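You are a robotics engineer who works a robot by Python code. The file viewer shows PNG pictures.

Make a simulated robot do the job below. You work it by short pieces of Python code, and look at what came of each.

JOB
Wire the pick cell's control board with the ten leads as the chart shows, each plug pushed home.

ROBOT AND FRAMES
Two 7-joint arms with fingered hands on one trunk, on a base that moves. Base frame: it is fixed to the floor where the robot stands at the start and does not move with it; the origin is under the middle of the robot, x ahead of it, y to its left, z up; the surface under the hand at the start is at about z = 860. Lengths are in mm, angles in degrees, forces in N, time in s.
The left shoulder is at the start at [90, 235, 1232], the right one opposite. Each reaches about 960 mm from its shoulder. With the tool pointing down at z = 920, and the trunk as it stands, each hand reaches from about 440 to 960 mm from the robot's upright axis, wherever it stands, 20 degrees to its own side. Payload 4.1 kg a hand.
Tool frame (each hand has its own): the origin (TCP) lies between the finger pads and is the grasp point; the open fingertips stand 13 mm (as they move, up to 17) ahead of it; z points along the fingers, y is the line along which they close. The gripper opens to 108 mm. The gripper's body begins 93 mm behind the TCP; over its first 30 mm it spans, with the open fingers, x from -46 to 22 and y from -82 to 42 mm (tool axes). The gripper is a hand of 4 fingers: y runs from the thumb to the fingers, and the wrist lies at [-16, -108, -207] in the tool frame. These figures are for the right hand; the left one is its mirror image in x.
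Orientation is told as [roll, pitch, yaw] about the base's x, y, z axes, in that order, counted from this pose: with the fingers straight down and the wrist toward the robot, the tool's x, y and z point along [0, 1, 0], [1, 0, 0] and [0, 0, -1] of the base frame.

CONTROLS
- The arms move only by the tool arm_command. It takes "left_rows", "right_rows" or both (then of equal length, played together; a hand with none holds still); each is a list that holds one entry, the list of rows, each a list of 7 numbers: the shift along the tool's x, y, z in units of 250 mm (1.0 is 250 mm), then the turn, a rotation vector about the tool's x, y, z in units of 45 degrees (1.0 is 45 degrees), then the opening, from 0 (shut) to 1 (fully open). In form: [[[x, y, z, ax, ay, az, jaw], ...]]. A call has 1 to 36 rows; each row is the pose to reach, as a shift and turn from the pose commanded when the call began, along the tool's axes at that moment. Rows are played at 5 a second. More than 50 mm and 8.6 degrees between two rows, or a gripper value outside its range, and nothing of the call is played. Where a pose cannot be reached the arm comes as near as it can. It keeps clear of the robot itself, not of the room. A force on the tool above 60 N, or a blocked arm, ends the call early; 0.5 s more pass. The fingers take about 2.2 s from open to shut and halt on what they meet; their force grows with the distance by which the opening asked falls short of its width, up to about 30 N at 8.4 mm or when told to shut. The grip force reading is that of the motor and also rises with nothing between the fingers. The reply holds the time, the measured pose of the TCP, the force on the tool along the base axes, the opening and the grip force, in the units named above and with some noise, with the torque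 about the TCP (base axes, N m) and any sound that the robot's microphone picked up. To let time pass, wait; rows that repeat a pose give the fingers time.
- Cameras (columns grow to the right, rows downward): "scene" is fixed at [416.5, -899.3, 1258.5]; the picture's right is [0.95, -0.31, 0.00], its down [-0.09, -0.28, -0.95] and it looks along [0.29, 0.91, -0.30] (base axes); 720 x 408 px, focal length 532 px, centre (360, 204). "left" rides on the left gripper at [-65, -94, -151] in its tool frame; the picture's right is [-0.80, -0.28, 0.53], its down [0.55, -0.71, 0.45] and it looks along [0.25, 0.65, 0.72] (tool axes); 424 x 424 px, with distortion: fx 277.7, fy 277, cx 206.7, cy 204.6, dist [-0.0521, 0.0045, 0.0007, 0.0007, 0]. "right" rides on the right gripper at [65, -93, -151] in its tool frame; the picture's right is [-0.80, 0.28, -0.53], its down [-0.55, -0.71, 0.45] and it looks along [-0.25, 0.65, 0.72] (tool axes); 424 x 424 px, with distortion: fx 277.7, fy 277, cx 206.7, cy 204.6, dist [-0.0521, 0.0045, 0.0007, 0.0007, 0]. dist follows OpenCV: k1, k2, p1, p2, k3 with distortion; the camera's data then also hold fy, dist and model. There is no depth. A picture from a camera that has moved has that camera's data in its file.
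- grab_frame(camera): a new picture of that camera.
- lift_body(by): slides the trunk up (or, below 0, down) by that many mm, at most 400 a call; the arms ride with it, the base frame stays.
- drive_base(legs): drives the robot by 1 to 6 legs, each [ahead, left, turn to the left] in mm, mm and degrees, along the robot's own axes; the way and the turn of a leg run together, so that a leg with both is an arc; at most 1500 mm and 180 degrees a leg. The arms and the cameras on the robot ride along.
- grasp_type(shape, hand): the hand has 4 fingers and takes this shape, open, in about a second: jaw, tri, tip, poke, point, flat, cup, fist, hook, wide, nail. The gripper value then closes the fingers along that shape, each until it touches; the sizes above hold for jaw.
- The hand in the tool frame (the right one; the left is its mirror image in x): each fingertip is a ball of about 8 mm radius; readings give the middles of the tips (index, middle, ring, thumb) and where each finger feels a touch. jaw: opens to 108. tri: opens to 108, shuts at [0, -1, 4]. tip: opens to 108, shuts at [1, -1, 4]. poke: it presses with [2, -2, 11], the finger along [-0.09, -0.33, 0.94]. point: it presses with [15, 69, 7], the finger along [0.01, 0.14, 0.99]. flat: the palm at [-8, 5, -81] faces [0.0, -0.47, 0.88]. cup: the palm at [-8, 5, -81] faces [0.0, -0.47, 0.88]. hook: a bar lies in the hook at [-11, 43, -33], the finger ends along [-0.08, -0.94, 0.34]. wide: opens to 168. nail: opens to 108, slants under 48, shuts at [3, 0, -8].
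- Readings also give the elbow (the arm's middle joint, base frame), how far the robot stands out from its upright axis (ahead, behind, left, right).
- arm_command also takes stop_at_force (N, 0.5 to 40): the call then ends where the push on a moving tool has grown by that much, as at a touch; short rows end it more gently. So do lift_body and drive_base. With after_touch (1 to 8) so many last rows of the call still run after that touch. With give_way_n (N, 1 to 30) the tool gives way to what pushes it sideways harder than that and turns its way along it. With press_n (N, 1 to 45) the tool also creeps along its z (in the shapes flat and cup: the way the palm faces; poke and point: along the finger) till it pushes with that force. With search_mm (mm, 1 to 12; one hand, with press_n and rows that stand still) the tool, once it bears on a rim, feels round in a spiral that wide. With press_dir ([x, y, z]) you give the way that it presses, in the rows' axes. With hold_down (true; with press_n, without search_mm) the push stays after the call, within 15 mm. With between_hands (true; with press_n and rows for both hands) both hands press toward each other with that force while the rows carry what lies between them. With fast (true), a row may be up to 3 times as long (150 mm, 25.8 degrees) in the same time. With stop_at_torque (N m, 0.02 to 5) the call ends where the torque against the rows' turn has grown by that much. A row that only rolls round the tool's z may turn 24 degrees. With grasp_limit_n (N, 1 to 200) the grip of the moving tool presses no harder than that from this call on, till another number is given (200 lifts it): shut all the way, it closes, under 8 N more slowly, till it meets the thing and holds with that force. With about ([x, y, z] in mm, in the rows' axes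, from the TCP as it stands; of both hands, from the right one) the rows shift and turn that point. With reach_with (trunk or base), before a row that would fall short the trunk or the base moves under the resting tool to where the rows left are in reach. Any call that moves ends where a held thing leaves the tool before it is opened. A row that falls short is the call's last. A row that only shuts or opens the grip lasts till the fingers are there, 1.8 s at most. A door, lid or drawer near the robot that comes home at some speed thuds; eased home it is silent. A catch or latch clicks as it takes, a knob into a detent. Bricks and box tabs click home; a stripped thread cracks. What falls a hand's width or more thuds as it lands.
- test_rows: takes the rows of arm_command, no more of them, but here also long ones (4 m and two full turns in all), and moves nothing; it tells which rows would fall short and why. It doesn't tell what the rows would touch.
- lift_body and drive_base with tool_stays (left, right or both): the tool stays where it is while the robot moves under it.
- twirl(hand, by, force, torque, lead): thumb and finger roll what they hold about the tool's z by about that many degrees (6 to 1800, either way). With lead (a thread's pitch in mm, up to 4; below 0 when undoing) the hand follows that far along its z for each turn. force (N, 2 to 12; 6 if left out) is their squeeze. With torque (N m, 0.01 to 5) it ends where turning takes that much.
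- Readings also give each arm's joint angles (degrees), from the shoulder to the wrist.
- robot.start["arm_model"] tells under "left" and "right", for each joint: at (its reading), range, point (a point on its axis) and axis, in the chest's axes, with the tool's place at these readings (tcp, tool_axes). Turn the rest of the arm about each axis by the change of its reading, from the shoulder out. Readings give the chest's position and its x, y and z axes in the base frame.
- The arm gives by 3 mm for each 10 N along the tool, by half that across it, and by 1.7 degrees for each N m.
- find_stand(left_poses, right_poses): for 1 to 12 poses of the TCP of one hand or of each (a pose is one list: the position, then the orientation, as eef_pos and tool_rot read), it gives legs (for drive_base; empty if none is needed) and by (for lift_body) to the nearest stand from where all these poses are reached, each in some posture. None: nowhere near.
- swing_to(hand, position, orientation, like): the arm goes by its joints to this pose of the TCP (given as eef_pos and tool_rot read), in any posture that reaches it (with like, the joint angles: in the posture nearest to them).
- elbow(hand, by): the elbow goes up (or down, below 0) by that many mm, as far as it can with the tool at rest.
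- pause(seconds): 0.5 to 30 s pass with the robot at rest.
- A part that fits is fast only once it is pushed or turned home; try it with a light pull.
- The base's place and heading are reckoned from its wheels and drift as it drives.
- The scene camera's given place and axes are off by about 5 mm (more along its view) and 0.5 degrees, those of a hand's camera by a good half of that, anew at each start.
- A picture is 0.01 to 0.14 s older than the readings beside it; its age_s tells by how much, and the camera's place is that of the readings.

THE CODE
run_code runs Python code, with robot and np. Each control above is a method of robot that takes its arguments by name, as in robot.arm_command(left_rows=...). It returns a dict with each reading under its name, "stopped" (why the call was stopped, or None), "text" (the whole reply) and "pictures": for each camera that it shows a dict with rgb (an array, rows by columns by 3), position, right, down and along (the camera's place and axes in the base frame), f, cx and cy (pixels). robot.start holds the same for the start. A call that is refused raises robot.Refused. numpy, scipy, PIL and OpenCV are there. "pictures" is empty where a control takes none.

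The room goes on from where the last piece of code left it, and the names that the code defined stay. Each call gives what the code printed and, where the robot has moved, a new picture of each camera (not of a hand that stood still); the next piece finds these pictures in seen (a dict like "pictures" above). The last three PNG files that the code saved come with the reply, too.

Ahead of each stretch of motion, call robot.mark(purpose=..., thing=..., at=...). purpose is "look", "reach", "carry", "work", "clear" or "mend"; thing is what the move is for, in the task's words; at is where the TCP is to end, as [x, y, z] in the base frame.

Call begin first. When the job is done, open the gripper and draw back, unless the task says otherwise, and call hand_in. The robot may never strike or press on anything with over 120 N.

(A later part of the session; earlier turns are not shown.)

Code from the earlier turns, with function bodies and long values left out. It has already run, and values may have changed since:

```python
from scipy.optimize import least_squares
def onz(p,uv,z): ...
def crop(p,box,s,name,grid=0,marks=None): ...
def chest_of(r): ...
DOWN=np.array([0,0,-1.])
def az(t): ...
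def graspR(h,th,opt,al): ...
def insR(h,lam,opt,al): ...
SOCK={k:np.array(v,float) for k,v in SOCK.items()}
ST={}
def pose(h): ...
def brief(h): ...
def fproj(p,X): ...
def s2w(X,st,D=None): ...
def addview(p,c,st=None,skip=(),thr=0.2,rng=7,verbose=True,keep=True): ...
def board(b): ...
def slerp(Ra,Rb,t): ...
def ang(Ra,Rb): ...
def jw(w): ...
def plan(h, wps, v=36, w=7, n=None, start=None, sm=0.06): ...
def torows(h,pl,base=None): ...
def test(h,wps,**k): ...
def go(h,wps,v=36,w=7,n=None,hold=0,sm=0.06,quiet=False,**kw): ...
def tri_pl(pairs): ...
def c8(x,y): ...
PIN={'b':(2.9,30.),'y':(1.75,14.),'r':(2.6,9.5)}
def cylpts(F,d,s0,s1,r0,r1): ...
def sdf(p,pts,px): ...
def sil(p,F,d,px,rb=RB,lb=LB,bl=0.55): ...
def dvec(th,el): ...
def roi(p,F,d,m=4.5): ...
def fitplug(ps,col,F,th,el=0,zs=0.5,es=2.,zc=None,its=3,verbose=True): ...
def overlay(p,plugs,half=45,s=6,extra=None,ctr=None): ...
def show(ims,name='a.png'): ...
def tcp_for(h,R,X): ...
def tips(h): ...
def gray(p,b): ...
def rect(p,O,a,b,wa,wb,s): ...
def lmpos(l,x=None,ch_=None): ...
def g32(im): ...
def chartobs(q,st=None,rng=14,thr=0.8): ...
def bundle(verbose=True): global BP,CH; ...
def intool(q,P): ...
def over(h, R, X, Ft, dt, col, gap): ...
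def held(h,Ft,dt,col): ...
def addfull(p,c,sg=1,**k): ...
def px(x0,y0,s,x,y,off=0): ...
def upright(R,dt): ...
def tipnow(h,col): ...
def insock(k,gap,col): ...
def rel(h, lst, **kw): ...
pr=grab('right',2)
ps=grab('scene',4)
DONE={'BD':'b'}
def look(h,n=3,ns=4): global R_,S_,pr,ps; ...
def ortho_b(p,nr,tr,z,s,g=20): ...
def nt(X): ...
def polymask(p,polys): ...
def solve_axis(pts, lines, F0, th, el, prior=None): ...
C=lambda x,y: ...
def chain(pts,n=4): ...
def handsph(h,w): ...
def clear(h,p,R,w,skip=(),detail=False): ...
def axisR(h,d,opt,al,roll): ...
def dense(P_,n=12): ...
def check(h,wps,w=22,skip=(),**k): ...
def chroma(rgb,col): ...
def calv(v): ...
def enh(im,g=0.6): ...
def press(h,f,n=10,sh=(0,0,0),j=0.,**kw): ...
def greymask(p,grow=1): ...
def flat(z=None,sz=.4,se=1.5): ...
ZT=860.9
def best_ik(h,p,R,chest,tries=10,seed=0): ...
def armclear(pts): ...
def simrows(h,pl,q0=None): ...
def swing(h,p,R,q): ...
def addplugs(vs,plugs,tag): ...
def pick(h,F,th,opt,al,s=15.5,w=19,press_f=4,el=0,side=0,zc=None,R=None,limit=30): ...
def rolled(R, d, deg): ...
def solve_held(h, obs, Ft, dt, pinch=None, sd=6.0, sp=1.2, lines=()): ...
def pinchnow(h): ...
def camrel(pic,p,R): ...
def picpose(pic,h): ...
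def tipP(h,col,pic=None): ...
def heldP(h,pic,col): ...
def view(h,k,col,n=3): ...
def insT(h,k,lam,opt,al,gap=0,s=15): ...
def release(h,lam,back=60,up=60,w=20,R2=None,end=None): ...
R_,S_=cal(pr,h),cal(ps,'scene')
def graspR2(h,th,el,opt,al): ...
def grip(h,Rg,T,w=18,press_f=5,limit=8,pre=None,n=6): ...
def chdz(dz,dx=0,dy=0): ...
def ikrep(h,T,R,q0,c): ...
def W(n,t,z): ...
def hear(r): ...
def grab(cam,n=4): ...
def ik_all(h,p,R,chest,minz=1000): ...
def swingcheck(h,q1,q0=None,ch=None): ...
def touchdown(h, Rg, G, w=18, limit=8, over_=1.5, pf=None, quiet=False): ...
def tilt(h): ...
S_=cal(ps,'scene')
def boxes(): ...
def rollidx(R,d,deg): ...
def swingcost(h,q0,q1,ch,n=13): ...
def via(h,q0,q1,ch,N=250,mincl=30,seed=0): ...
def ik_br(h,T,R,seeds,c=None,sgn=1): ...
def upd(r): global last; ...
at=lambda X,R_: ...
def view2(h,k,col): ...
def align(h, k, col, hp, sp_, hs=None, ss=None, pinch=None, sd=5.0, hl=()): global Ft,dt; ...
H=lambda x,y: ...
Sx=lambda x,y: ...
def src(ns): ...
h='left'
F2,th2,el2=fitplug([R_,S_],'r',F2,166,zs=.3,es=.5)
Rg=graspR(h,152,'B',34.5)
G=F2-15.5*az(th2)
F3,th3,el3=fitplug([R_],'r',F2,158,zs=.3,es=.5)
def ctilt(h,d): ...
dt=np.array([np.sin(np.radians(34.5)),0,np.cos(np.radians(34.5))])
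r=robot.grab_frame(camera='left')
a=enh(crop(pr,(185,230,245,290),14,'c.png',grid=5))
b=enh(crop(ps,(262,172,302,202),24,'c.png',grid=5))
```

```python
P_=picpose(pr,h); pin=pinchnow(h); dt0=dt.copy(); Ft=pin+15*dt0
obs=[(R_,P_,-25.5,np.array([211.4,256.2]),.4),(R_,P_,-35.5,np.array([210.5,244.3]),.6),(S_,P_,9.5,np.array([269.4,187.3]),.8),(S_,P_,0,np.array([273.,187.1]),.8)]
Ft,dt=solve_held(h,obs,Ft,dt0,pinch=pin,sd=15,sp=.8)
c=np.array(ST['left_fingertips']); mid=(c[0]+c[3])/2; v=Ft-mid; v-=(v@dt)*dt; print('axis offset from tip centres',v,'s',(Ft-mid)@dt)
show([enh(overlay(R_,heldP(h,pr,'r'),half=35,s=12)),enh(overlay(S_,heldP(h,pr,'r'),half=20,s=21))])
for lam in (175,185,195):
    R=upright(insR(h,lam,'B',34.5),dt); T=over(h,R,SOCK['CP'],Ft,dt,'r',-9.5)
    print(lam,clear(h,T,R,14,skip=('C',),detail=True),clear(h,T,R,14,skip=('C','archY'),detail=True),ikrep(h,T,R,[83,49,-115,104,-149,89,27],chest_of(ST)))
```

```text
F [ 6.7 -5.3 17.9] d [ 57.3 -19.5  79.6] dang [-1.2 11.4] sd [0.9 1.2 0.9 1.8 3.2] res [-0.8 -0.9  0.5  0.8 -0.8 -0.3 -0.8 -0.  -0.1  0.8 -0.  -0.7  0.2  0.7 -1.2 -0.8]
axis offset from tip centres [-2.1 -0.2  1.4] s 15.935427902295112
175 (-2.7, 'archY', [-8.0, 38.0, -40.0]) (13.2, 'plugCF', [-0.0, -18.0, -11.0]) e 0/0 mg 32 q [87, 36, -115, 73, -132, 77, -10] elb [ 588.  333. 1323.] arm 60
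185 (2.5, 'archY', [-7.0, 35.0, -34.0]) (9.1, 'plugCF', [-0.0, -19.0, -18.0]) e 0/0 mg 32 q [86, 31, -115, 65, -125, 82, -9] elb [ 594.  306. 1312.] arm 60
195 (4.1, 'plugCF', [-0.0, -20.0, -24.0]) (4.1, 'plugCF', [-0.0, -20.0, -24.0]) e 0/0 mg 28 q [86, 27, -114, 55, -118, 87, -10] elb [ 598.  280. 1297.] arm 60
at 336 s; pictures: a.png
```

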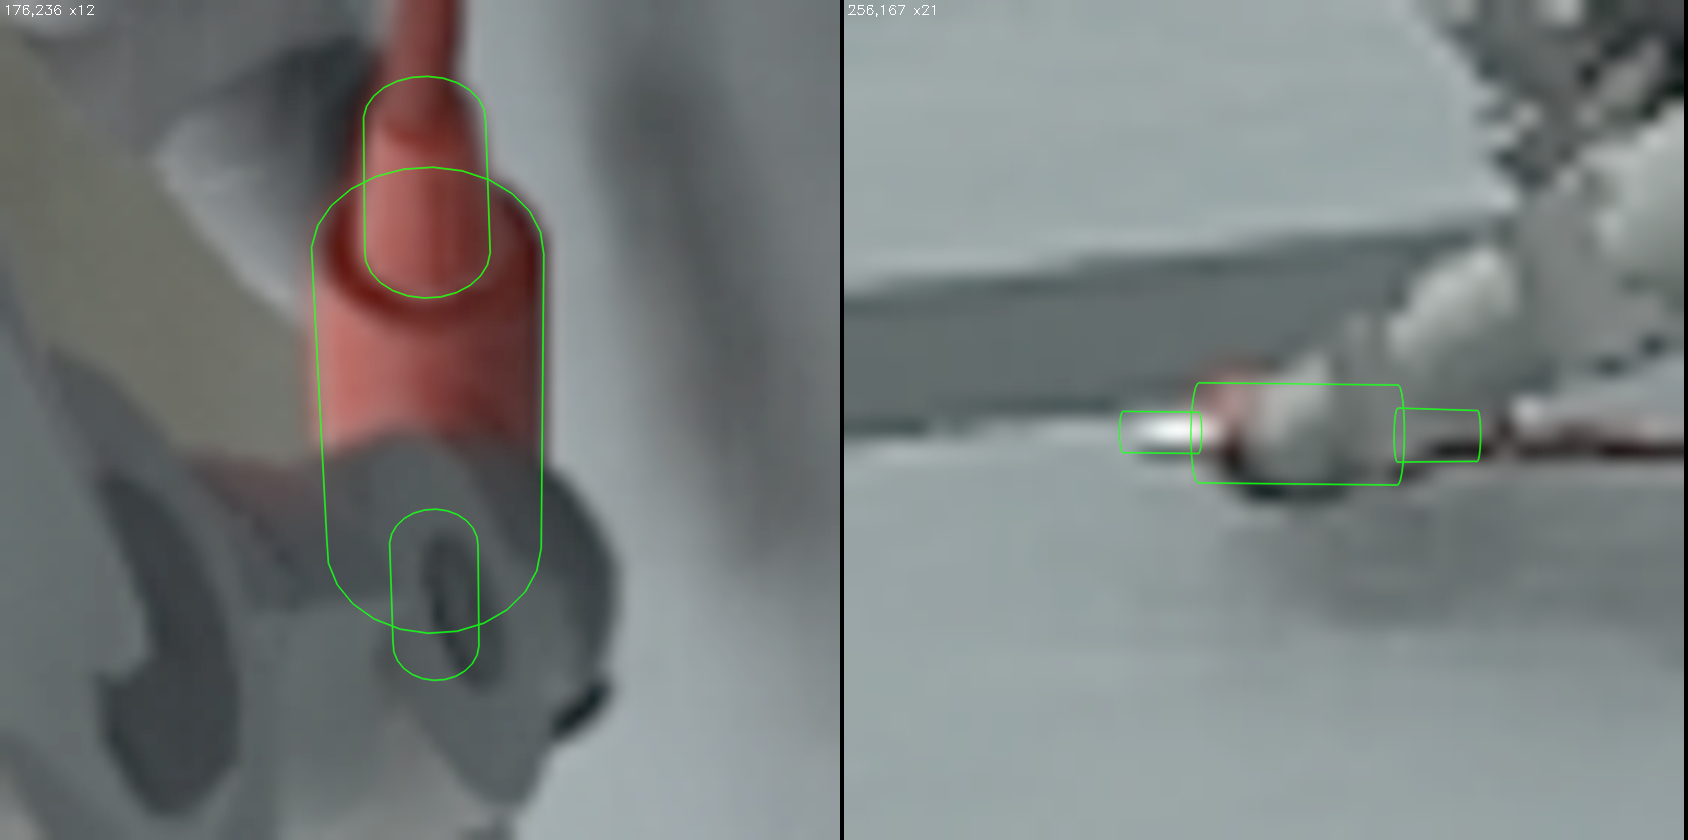

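```python
k='CP'; col='r'
p,R=pose(h)
Ri=upright(insR(h,183,'B',34.5),dt); Ti=over(h,Ri,SOCK[k],Ft,dt,col,11)
wps=[(p+[8,-6,45],slerp(R,Ri,.16),0.),(np.array([700,400,1000.]),slerp(R,Ri,.55),0.),(np.array([800,335,1025.]),slerp(R,Ri,.9),0.),(Ti+[-14,2,22],Ri,0.),(Ti,Ri,0.)]
pl=plan(h,wps,v=42,w=8); print(len(pl),[clear(h,a,b,14,('table','board'),True)[:2] for a,b,j in pl]); simrows(h,pl)
t=robot.test_rows(left_rows=[torows(h,pl)]); print(t['text'][:200])
if 'every row' in t['text']:
    go(h,wps,v=42,w=8); ctilt(h,dt); view2(h,k,col)
```

```text
16 [(7.0, 'psu'), (26.8, 'psu'), (35.1, 'cordPA'), (39.5, 'cordPA'), (57.4, 'cordPA'), (81.0, 'cordPA'), (87.7, 'cordPA'), (74.6, 'cordPA'), (52.3, 'cordPA'), (26.1, 'cordPA'), (12.2, 'cordPA'), (18.5, 'cordPA'), (29.5, 'cordPA'), (11.3, 'archY'), (-3.0, 'archY'), (-6.1, 'archY')]
sim: q [81, 37, -99, 71, -137, 89, -16] worst 0 minmarg 16 arm -1 maxstep 7 elbow [ 583.  348. 1296.]
every row is in reach
left fingertips at the last pose, as now bent (base frame): [[890.0, 302.0, 966.0], [844.0, 276.0, 1010.0], [825.0, 274.0, 1005.0], [889.0, 276.0, 962.0]]
t 340.0 left pos [886.1, 289.2, 966.4] rot [-35.8, -11.4, 93.5] F [-0.9, 0.2, 0.4] T [0.02, 0.02, 0.03] open 9.0 grip 3.1 q [81.3, 37.9, -98.8, 72.3, -137.0, 90.7, -15.2] tips [-0.4, 11.4, 5.2] [0.1, -14.3, 2.9] stopped None
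   >> left_touch: [[-2.2, 5.1, 4.0], -, -, [-1.8, -7.2, 3.8]]
   >> left joints allow a turn about the tool's z of: [70.0, -250.0]
   err [-0.9  0.2  0.2] ang 0.4
tilt idx 7 thumb 16 mean 12 | axial -0.8 -1.8 | touch dist 12.3 tips 25.8
tip-sock [-2.1  1.3 11.7]
at 341 s; pictures: scene, left, a.png
```

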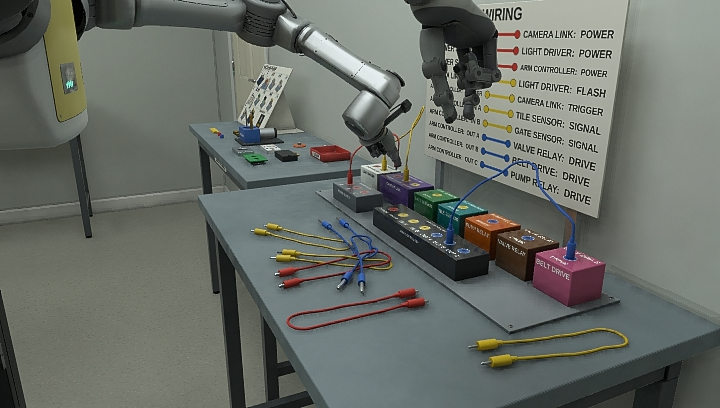

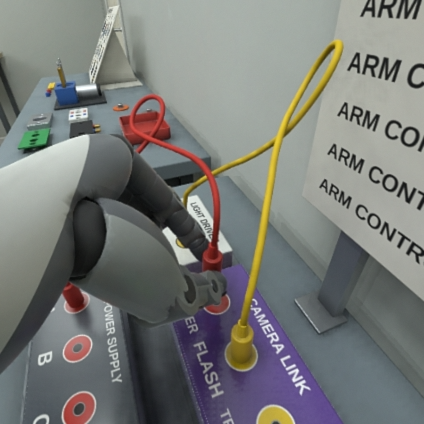

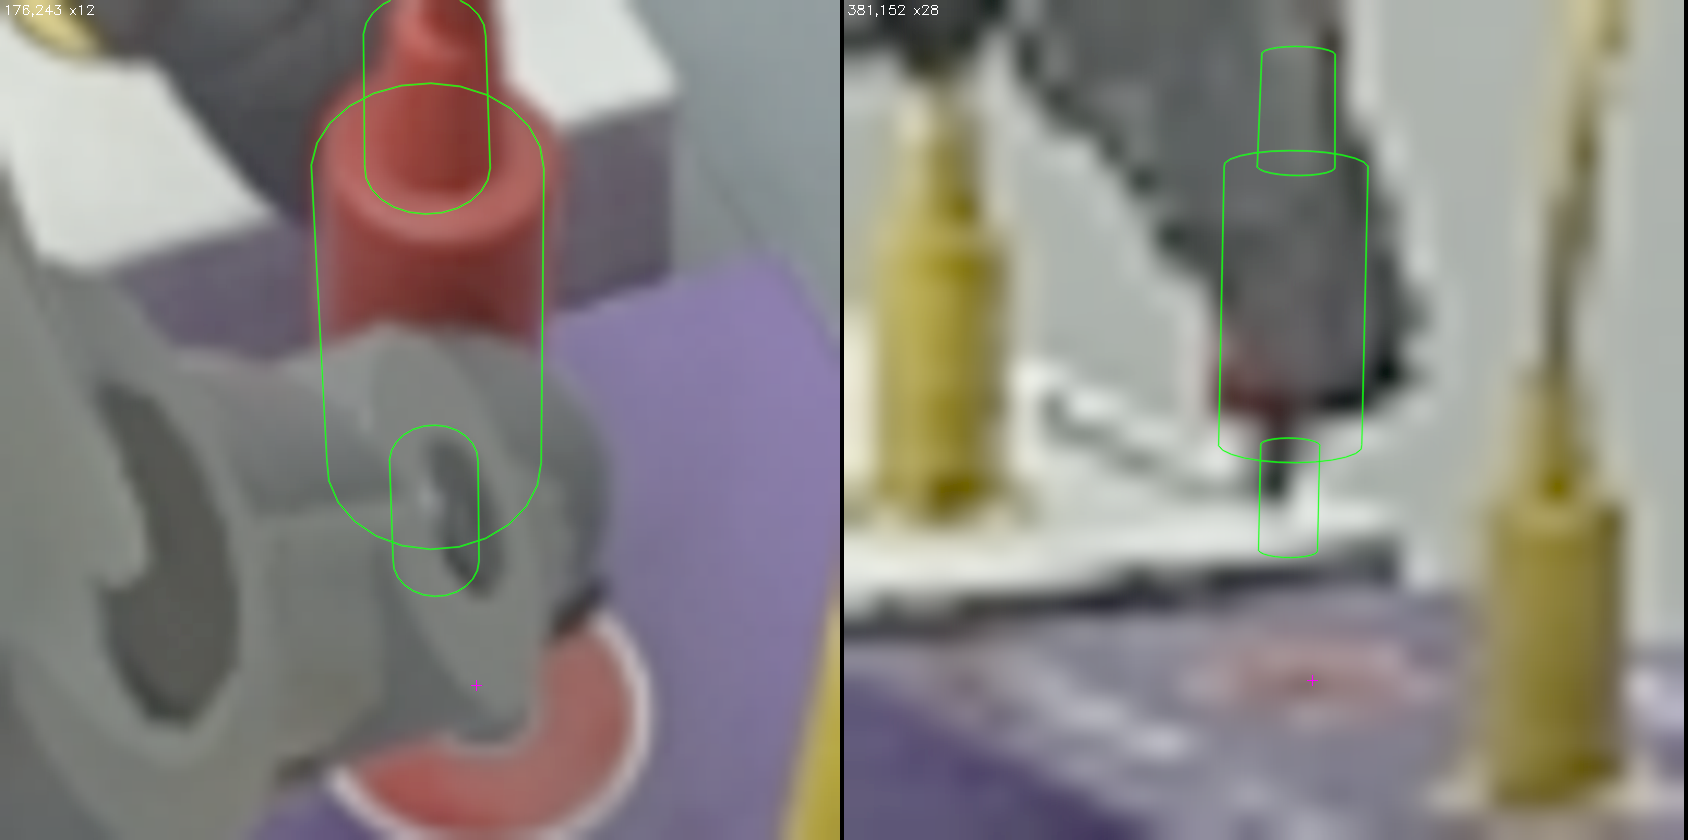

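```python
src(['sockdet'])
def ring(p,X,r,n=40): return fproj(p,np.array(X)+r*np.array([az(a) for a in np.linspace(0,360,n)]))
def ringfit(p,X,pts,r):
    Y=onz(p,np.array(pts,float),X[2]); s=least_squares(lambda c:np.linalg.norm(Y[:,:2]-c,axis=1)-r,X[:2]); print('ring off',s.x-X[:2],'res',s.fun); return fproj(p,np.r_[s.x,X[2]])[0]
o=addview(pr,h,keep=False,skip=DONE)
for kk in o:
    Y=onz(R_,o[kk][None],SOCK[kk][2])[0]; print(kk,o[kk],Y-SOCK[kk])
pts=[px(176,243,12,x,y) for x,y in [(605,620),(643,675),(650,715),(638,770),(600,820),(400,832),(335,778)]]
Y=onz(R_,np.array(pts),SOCK[k][2]); print(np.linalg.norm(Y[:,:2]-SOCK[k][:2],axis=1))
s=least_squares(lambda c:np.linalg.norm(Y[:,:2]-c[:2],axis=1)-c[2],np.r_[SOCK[k][:2],11]); print(s.x-np.r_[SOCK[k][:2],0],s.fun)
im=enh(crop(pr,(40,270,320,424),5,'c.png',marks=[fproj(R_,SOCK[a])[0] for a in ('PA','PB','PC','CF','CT','CP')])); show([im])
```

```text
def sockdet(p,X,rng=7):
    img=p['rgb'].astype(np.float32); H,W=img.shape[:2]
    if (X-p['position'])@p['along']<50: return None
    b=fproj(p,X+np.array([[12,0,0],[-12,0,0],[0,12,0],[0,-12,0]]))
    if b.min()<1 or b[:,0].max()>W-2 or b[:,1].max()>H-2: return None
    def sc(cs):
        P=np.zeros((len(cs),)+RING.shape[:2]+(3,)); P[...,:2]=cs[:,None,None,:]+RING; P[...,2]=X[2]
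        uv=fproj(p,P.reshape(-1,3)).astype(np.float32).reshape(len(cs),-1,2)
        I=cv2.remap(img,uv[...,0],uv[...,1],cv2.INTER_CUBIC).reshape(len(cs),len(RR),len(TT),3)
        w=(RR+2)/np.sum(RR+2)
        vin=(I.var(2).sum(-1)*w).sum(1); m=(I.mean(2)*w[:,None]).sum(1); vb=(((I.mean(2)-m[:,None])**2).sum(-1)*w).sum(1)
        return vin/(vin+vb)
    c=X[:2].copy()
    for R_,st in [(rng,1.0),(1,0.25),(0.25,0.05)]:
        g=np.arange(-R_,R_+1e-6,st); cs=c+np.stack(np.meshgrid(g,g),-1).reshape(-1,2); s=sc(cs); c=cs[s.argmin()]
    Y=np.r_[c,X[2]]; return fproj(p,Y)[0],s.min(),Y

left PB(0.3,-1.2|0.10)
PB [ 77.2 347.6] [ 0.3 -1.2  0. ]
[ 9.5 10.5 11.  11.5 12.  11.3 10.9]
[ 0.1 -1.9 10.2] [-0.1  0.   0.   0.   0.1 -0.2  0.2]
at 341 s; pictures: c.png, a.png
```

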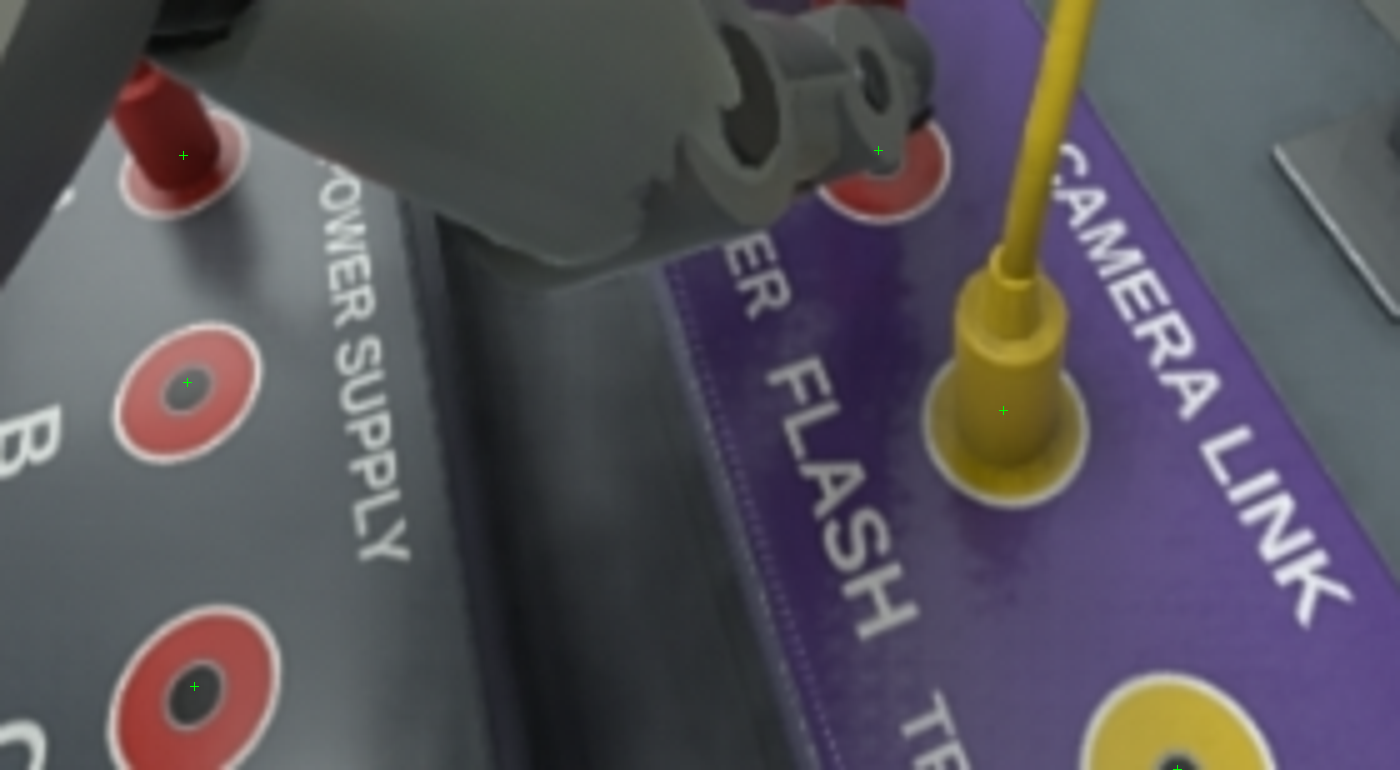

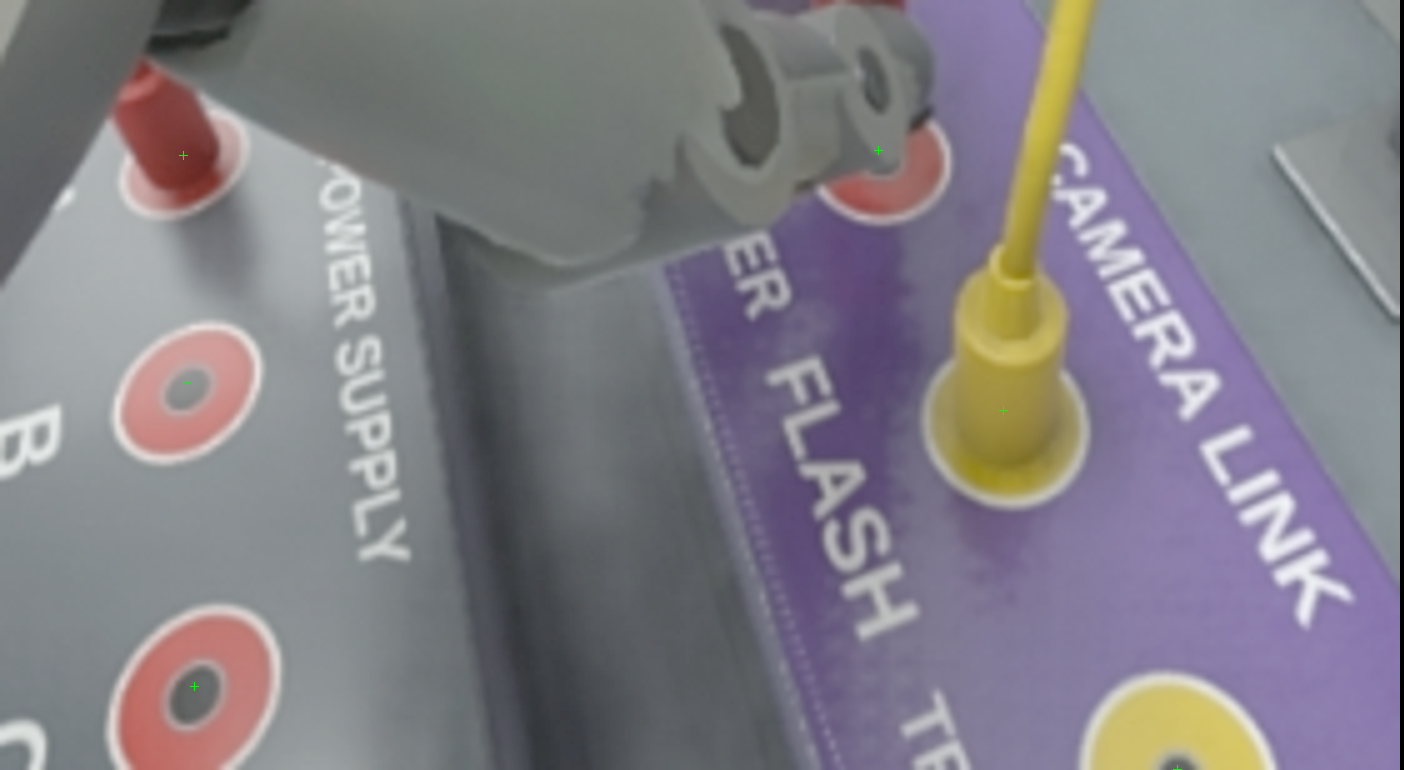

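```python
RR0=10.2
uv=ringfit(R_,SOCK[k],pts,RR0)
hp=[(-25.5,px(176,243,12,438,160),.4),(-35.5,px(176,243,12,440,15),.6)]
sp=[(9.5,px(381,152,28,1272,497,844),.4),(0,px(381,152,28,1280,408,844),.5)]
e=align(h,k,col,hp,sp,hs=[(SOCK[k],uv),(SOCK['PB'],o['PB'])],ss=px(381,152,28,1312,683,844),sd=8)
print(Ft,dt)
show([enh(overlay(R_,heldP(h,pr,col),half=35,s=12)),enh(overlay(S_,heldP(h,pr,col),half=15,s=28))])
```

```text
ring off [ 0.1 -1.9] res [-0.1  0.   0.   0.   0.1 -0.2  0.2]
e [  3.5  -3.4 -15. ] sd [0.9 1.5 0.8] dir [ -3.    6.4 -99.8] delta [-0.1  0.8  1.2] maxres 1.6
[ 6.1 -4.6 16. ] [ 0.6 -0.1  0.8]
at 341 s; pictures: a.png
```

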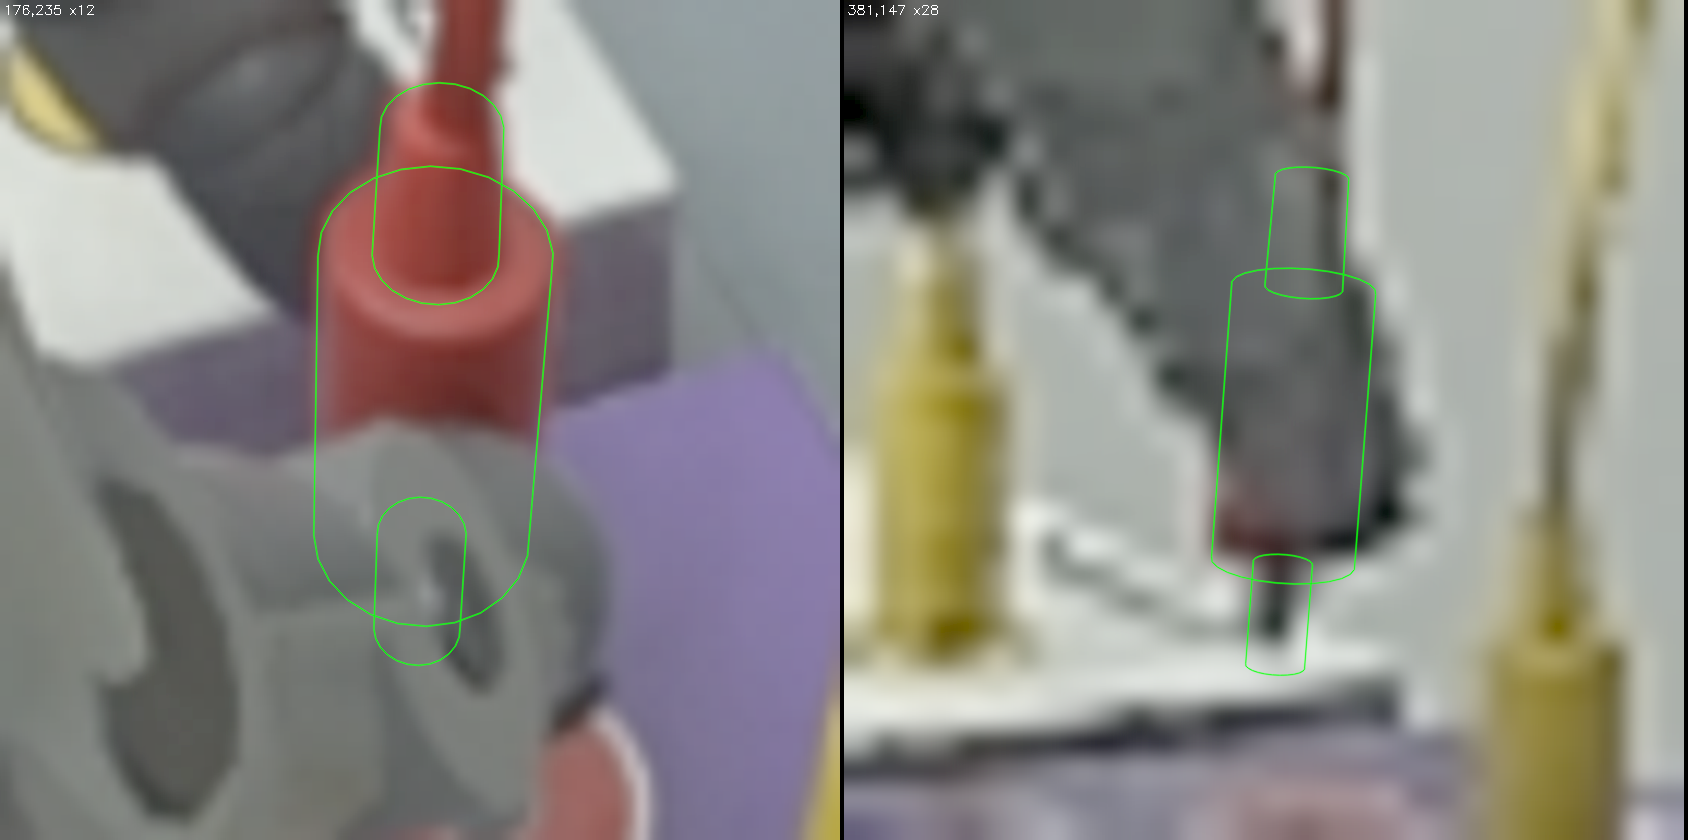

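```python
def seat(h,k,col,e,gap=3.,depth=6.,f=2.,up=1.,v=10):
    # e: wanted shift of the pin tip; straightens the plug about its tip, then lowers with a guard
    p,R=pose(h); tip=p+R@(Ft+dt*PIN[col][1]); R2=slerp(R,upright(R,dt),up)
    T=tip+e+[0,0,gap]-R2@(Ft+dt*PIN[col][1])
    go(h,[(T,R2,0.)],v=v,w=3,quiet=True)
    z=np.arange(3,gap+depth+.1,3.); rel(h,[([0,0,-a],0.) for a in z],stop_at_force=f); brief(h)
    p,R=pose(h); print('tip below surface %.1f'%-(p+R@(Ft+dt*PIN[col][1])-tip-e)[2],'lateral',(p+R@(Ft+dt*PIN[col][1])-tip-e)[:2]); ctilt(h,dt)
robot.mark(purpose='work',thing='red plug into CAMERA LINK: POWER',at=[float(x) for x in SOCK[k]+[0,0,18]])
seat(h,k,col,np.array([3.5,-3.0,-15]),up=.7)
view2(h,k,col)
```

```text
t 343.7 left pos [890.6, 288.9, 951.4] rot [-36.8, -8.6, 93.6] F [-0.6, -0.1, 1.2] T [0.01, -0.04, -0.03] open 9.6 grip 4.5 q [79.6, 37.7, -98.1, 71.2, -137.6, 87.8, -13.3] tips [-1.3, 10.7, 5.2] [0.1, -14.3, 2.9] stopped stopped in row 3 (left hand): the force on the tool changed by as much as was asked; the commanded pose now lies on the row's line, as far along as the tool got
   >> left_touch: [[-2.2, 6.1, 4.4], -, -, [-1.5, -7.9, 4.2]]
   >> left joints allow a turn about the tool's z of: [70.0, -260.0]
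   >> stopped in row 3 (left hand): the force on the tool changed by as much as was asked; the commanded pose now lies on the row's line, as far along as the tool got
tip below surface -0.1 lateral [1.5 1.4]
tilt idx 3 thumb 18 mean 10 | axial -0.6 -0.8 | touch dist 14.0 tips 25.1
tip-sock [ 0.8  1.1 -2.6]
at 344 s; pictures: scene, left, a.png
```

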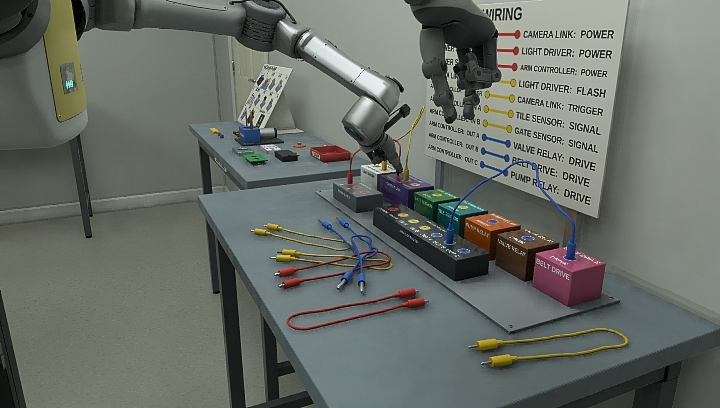

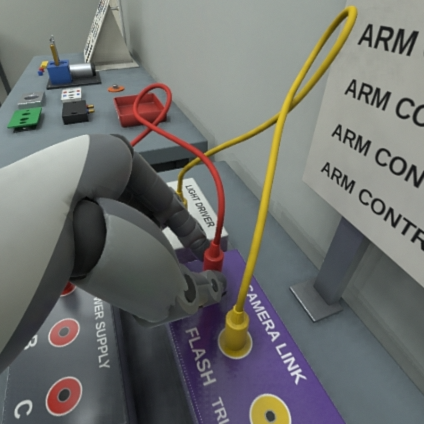

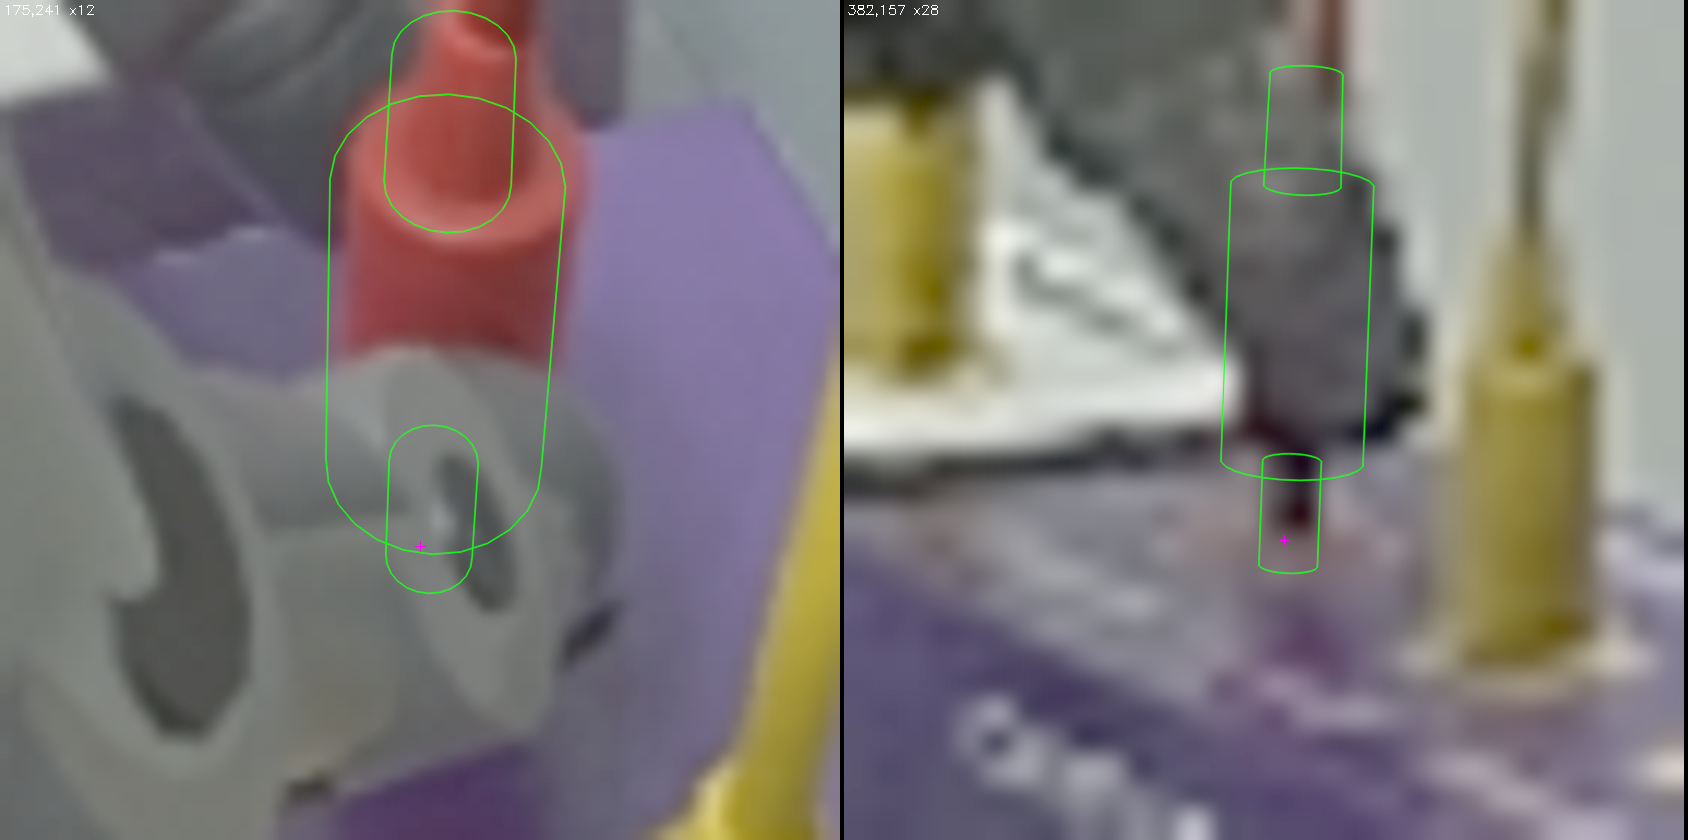

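```python
o=addview(pr,h,keep=False,skip=DONE)
hp=[(-25.5,px(175,241,12,467,160),.4),(-35.5,px(175,241,12,478,20),.6)]
sp=[(9.5,px(382,157,28,1297,537,844),.4),(0,px(382,157,28,1301,430,844),.5)]
e=align(h,k,col,hp,sp,hs=[(SOCK[a],o[a]) for a in o],ss=px(382,157,28,1285,544,844),sd=6)
print(Ft,dt*100)
look(h,1,8)
show([enh(crop(ps,(385,163,410,183),40,'c.png',marks=[fproj(S_,SOCK[k])[0]]),.7)])
```

```text
left PB(0.5,-0.2|0.11) PC(0.5,-0.2|0.07)
e [-0.6 -0.8  0.1] sd [0.8 1.4 0.8] dir [ -3.8   1.4 -99.9] delta [ 0.1 -0.5  1.6] maxres 1.7
[ 5.3 -4.1 15.5] [ 62.5 -13.3  76.9]
at 344 s; pictures: c.png, a.png
```

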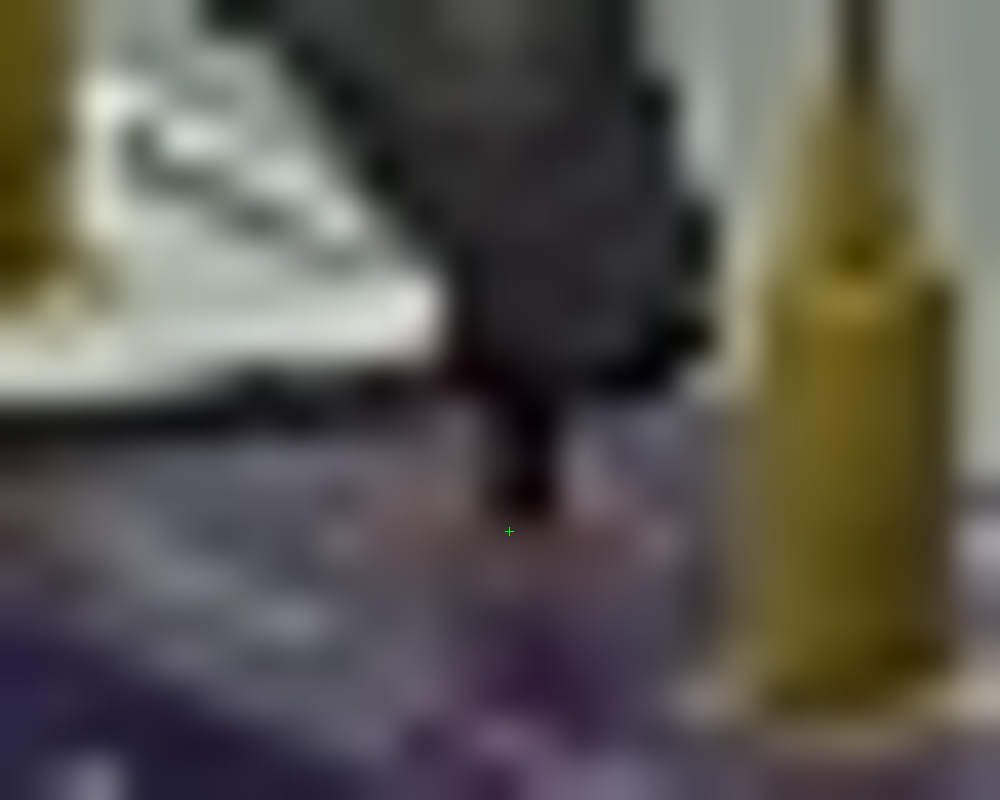

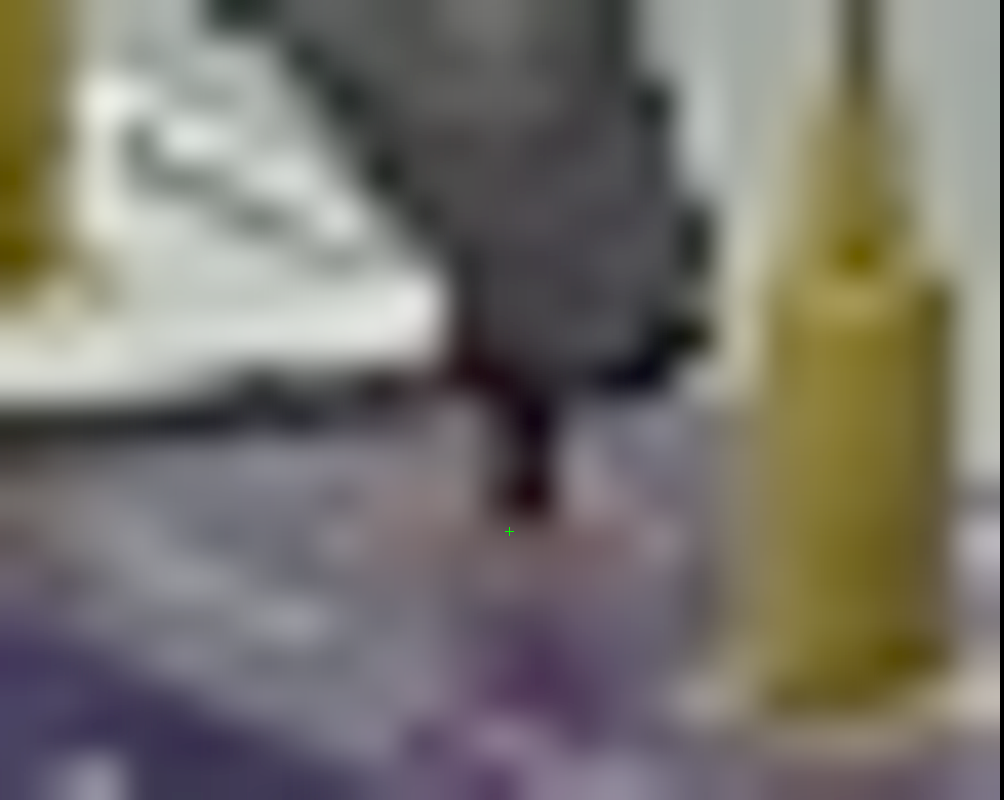

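```python
def slide(h,sh,f=1.5,n=4,hold=1,**kw):
    p,R=pose(h); rows=[[float(a) for a in np.r_[R.T@np.array(sh,float)*min(1,(i+1)/n)/250,0,0,0,0]] for i in range(n+hold)]
    r=upd(robot.arm_command(**{h+'_rows':[rows]},press_n=f,press_dir=[float(a) for a in R.T@DOWN],**kw)); brief(h); print('moved',pose(h)[0]-p); ctilt(h,dt)
slide(h,[-1.8,-3.3,0],f=2)
view2(h,k,col)
```

```text
t 345.2 left pos [886.8, 284.8, 949.6] rot [-36.8, -8.7, 93.6] F [-0.1, 0.7, 1.2] T [0.05, -0.01, 0.05] open 9.2 grip 3.3 q [79.6, 37.5, -98.1, 71.5, -137.6, 88.2, -13.0] tips [-1.3, 10.7, 5.2] [0.2, -13.3, 3.0] stopped None
   >> left_touch: [[-2.0, 6.9, 5.1], -, -, [-0.8, -7.2, 4.0]]
   >> left joints allow a turn about the tool's z of: [70.0, -260.0]
moved [-3.8 -4.1 -1.8]
tilt idx 7 thumb 13 mean 10 | axial -0.0 -0.7 | touch dist 14.2 tips 24.1
tip-sock [-1.1 -3.2 -1.7]
at 345 s; pictures: scene, a.png
```

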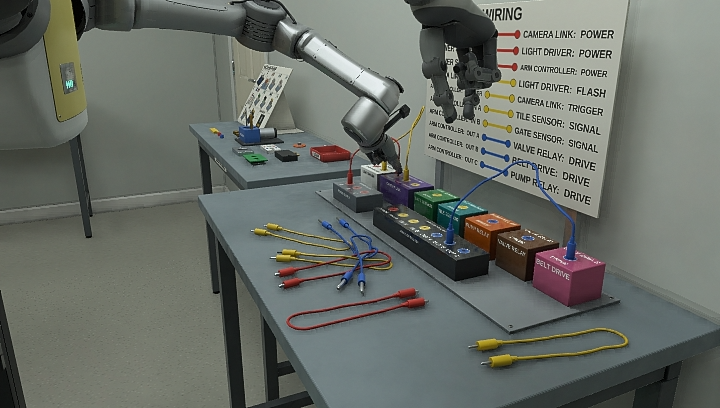

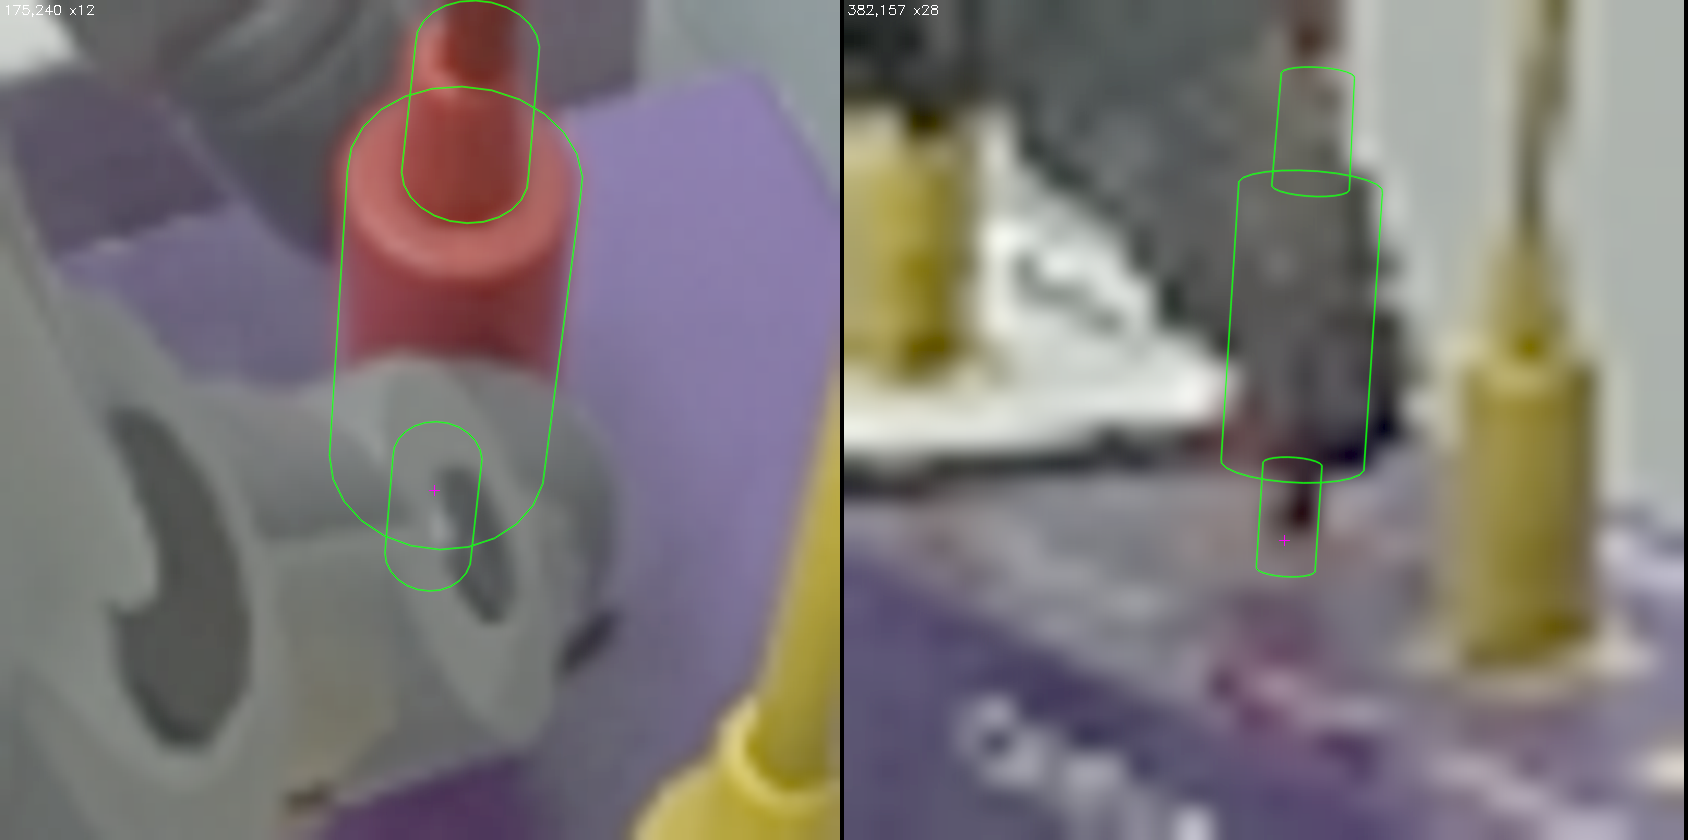

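```python
o=addview(pr,h,keep=False,skip=DONE)
hp=[(-25.5,px(175,240,12,458,180),.4),(-35.5,px(175,240,12,470,45),.6)]
sp=[(0,px(382,157,28,1280,452,844),.5)]
Fs,ds=Ft.copy(),dt.copy()
e=align(h,k,col,hp,sp,hs=[(SOCK[a],o[a]) for a in o],ss=px(382,157,28,1285,544,844),sd=8)
print(Ft,dt*100)
look(h,3,12)
show([enh(crop(ps,(385,163,410,183),36,'c.png',marks=[fproj(S_,SOCK[k])[0]]),.7),enh(crop(pr,(185,228,265,308),9,'c.png'))])
```

```text
left PB(0.2,-1.6|0.10) PC(0.2,-1.6|0.05)
e [2.5 0.7 1.8] sd [1.1 1.6 1.1] dir [ -6.5   3.2 -99.7] delta [0.2 0.9 1.3] maxres 1.3
[ 7.  -3.1 16.1] [ 64.6 -11.3  75.4]
at 345 s; pictures: c.png, a.png
```

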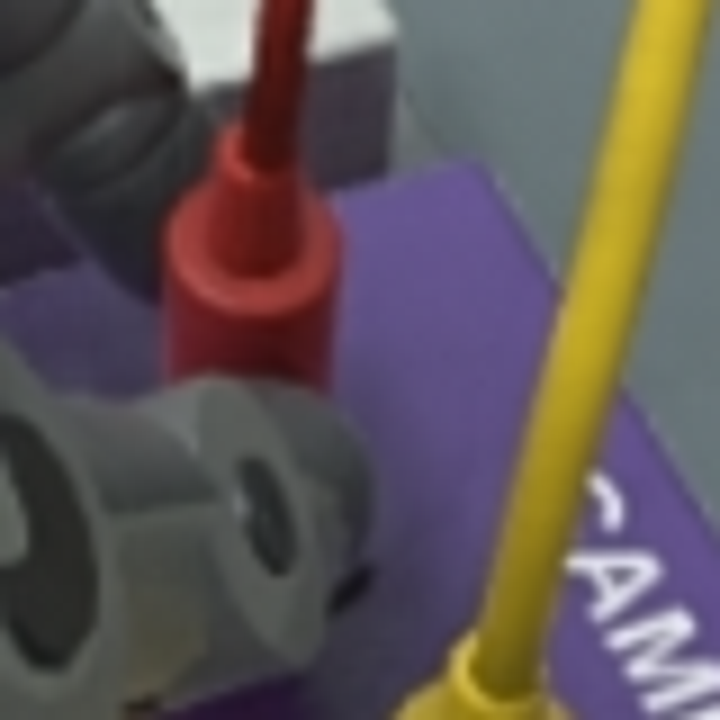

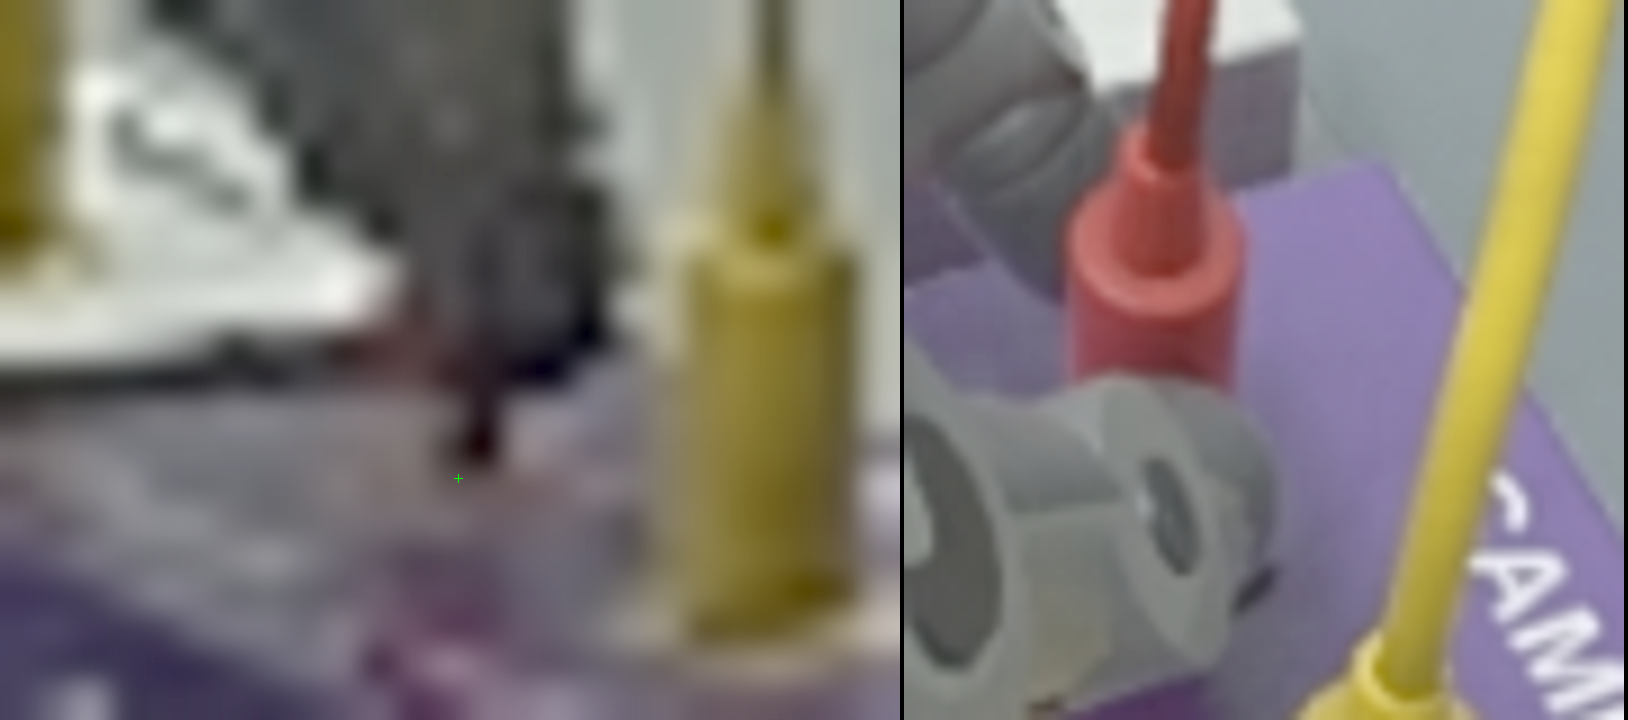

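```python
def lean(h,k,col,hp,o,gap,sg=1.):
    # plug with its pin in socket k: solve lean and gap from hand-camera picks, camera shifted to match reference sockets
    ks=list(o); de=least_squares(lambda d:np.r_[(fproj(R_,np.array([SOCK[a]-d for a in ks]))-np.array([o[a] for a in ks])).ravel()/.3,d/1.5],np.zeros(3)).x if ks else np.zeros(3)
    def un(x): u=np.array([x[0],x[1],1.]); return u/np.linalg.norm(u)
    def res(x): u=un(x); return np.r_[np.concatenate([(fproj(R_,SOCK[k]-de+u*(x[2]-s))[0]-uv)/sg_ for s,uv,sg_ in hp]),(x[2]-gap)/sg]
    s=least_squares(res,[0,0,gap]); u=un(s.x); print('top leans',100*u[:2],'gap %.1f'%s.x[2],'sd',np.sqrt(np.diag(np.linalg.inv(s.jac.T@s.jac)))*[100,100,1],'res',s.fun,'de',de)
    p,R=picpose(pr,h); pc=p+de+R@pinchnow(h); c=np.array(ST[h+'_fingertips']); tc=p+de+R@(c[0]+c[3])/2
    print('pinch - socket',pc-SOCK[k],'tip centres - socket',tc-SOCK[k]); return u,s.x[2],de,tc-SOCK[k]
u,g,de,tc=lean(h,k,col,hp,o,8.)
```

```text
top leans [-0.5 -6.5] gap 7.5 sd [0.8 2.1 1. ] res [ 0.4 -1.2 -0.5  1.3 -0.5] de [-0.1  1.4  0.3]
pinch - socket [-2.3  0.  21.3] tip centres - socket [-3.2 -1.1 21. ]
at 345 s; pictures: none, as the robot has not moved
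```

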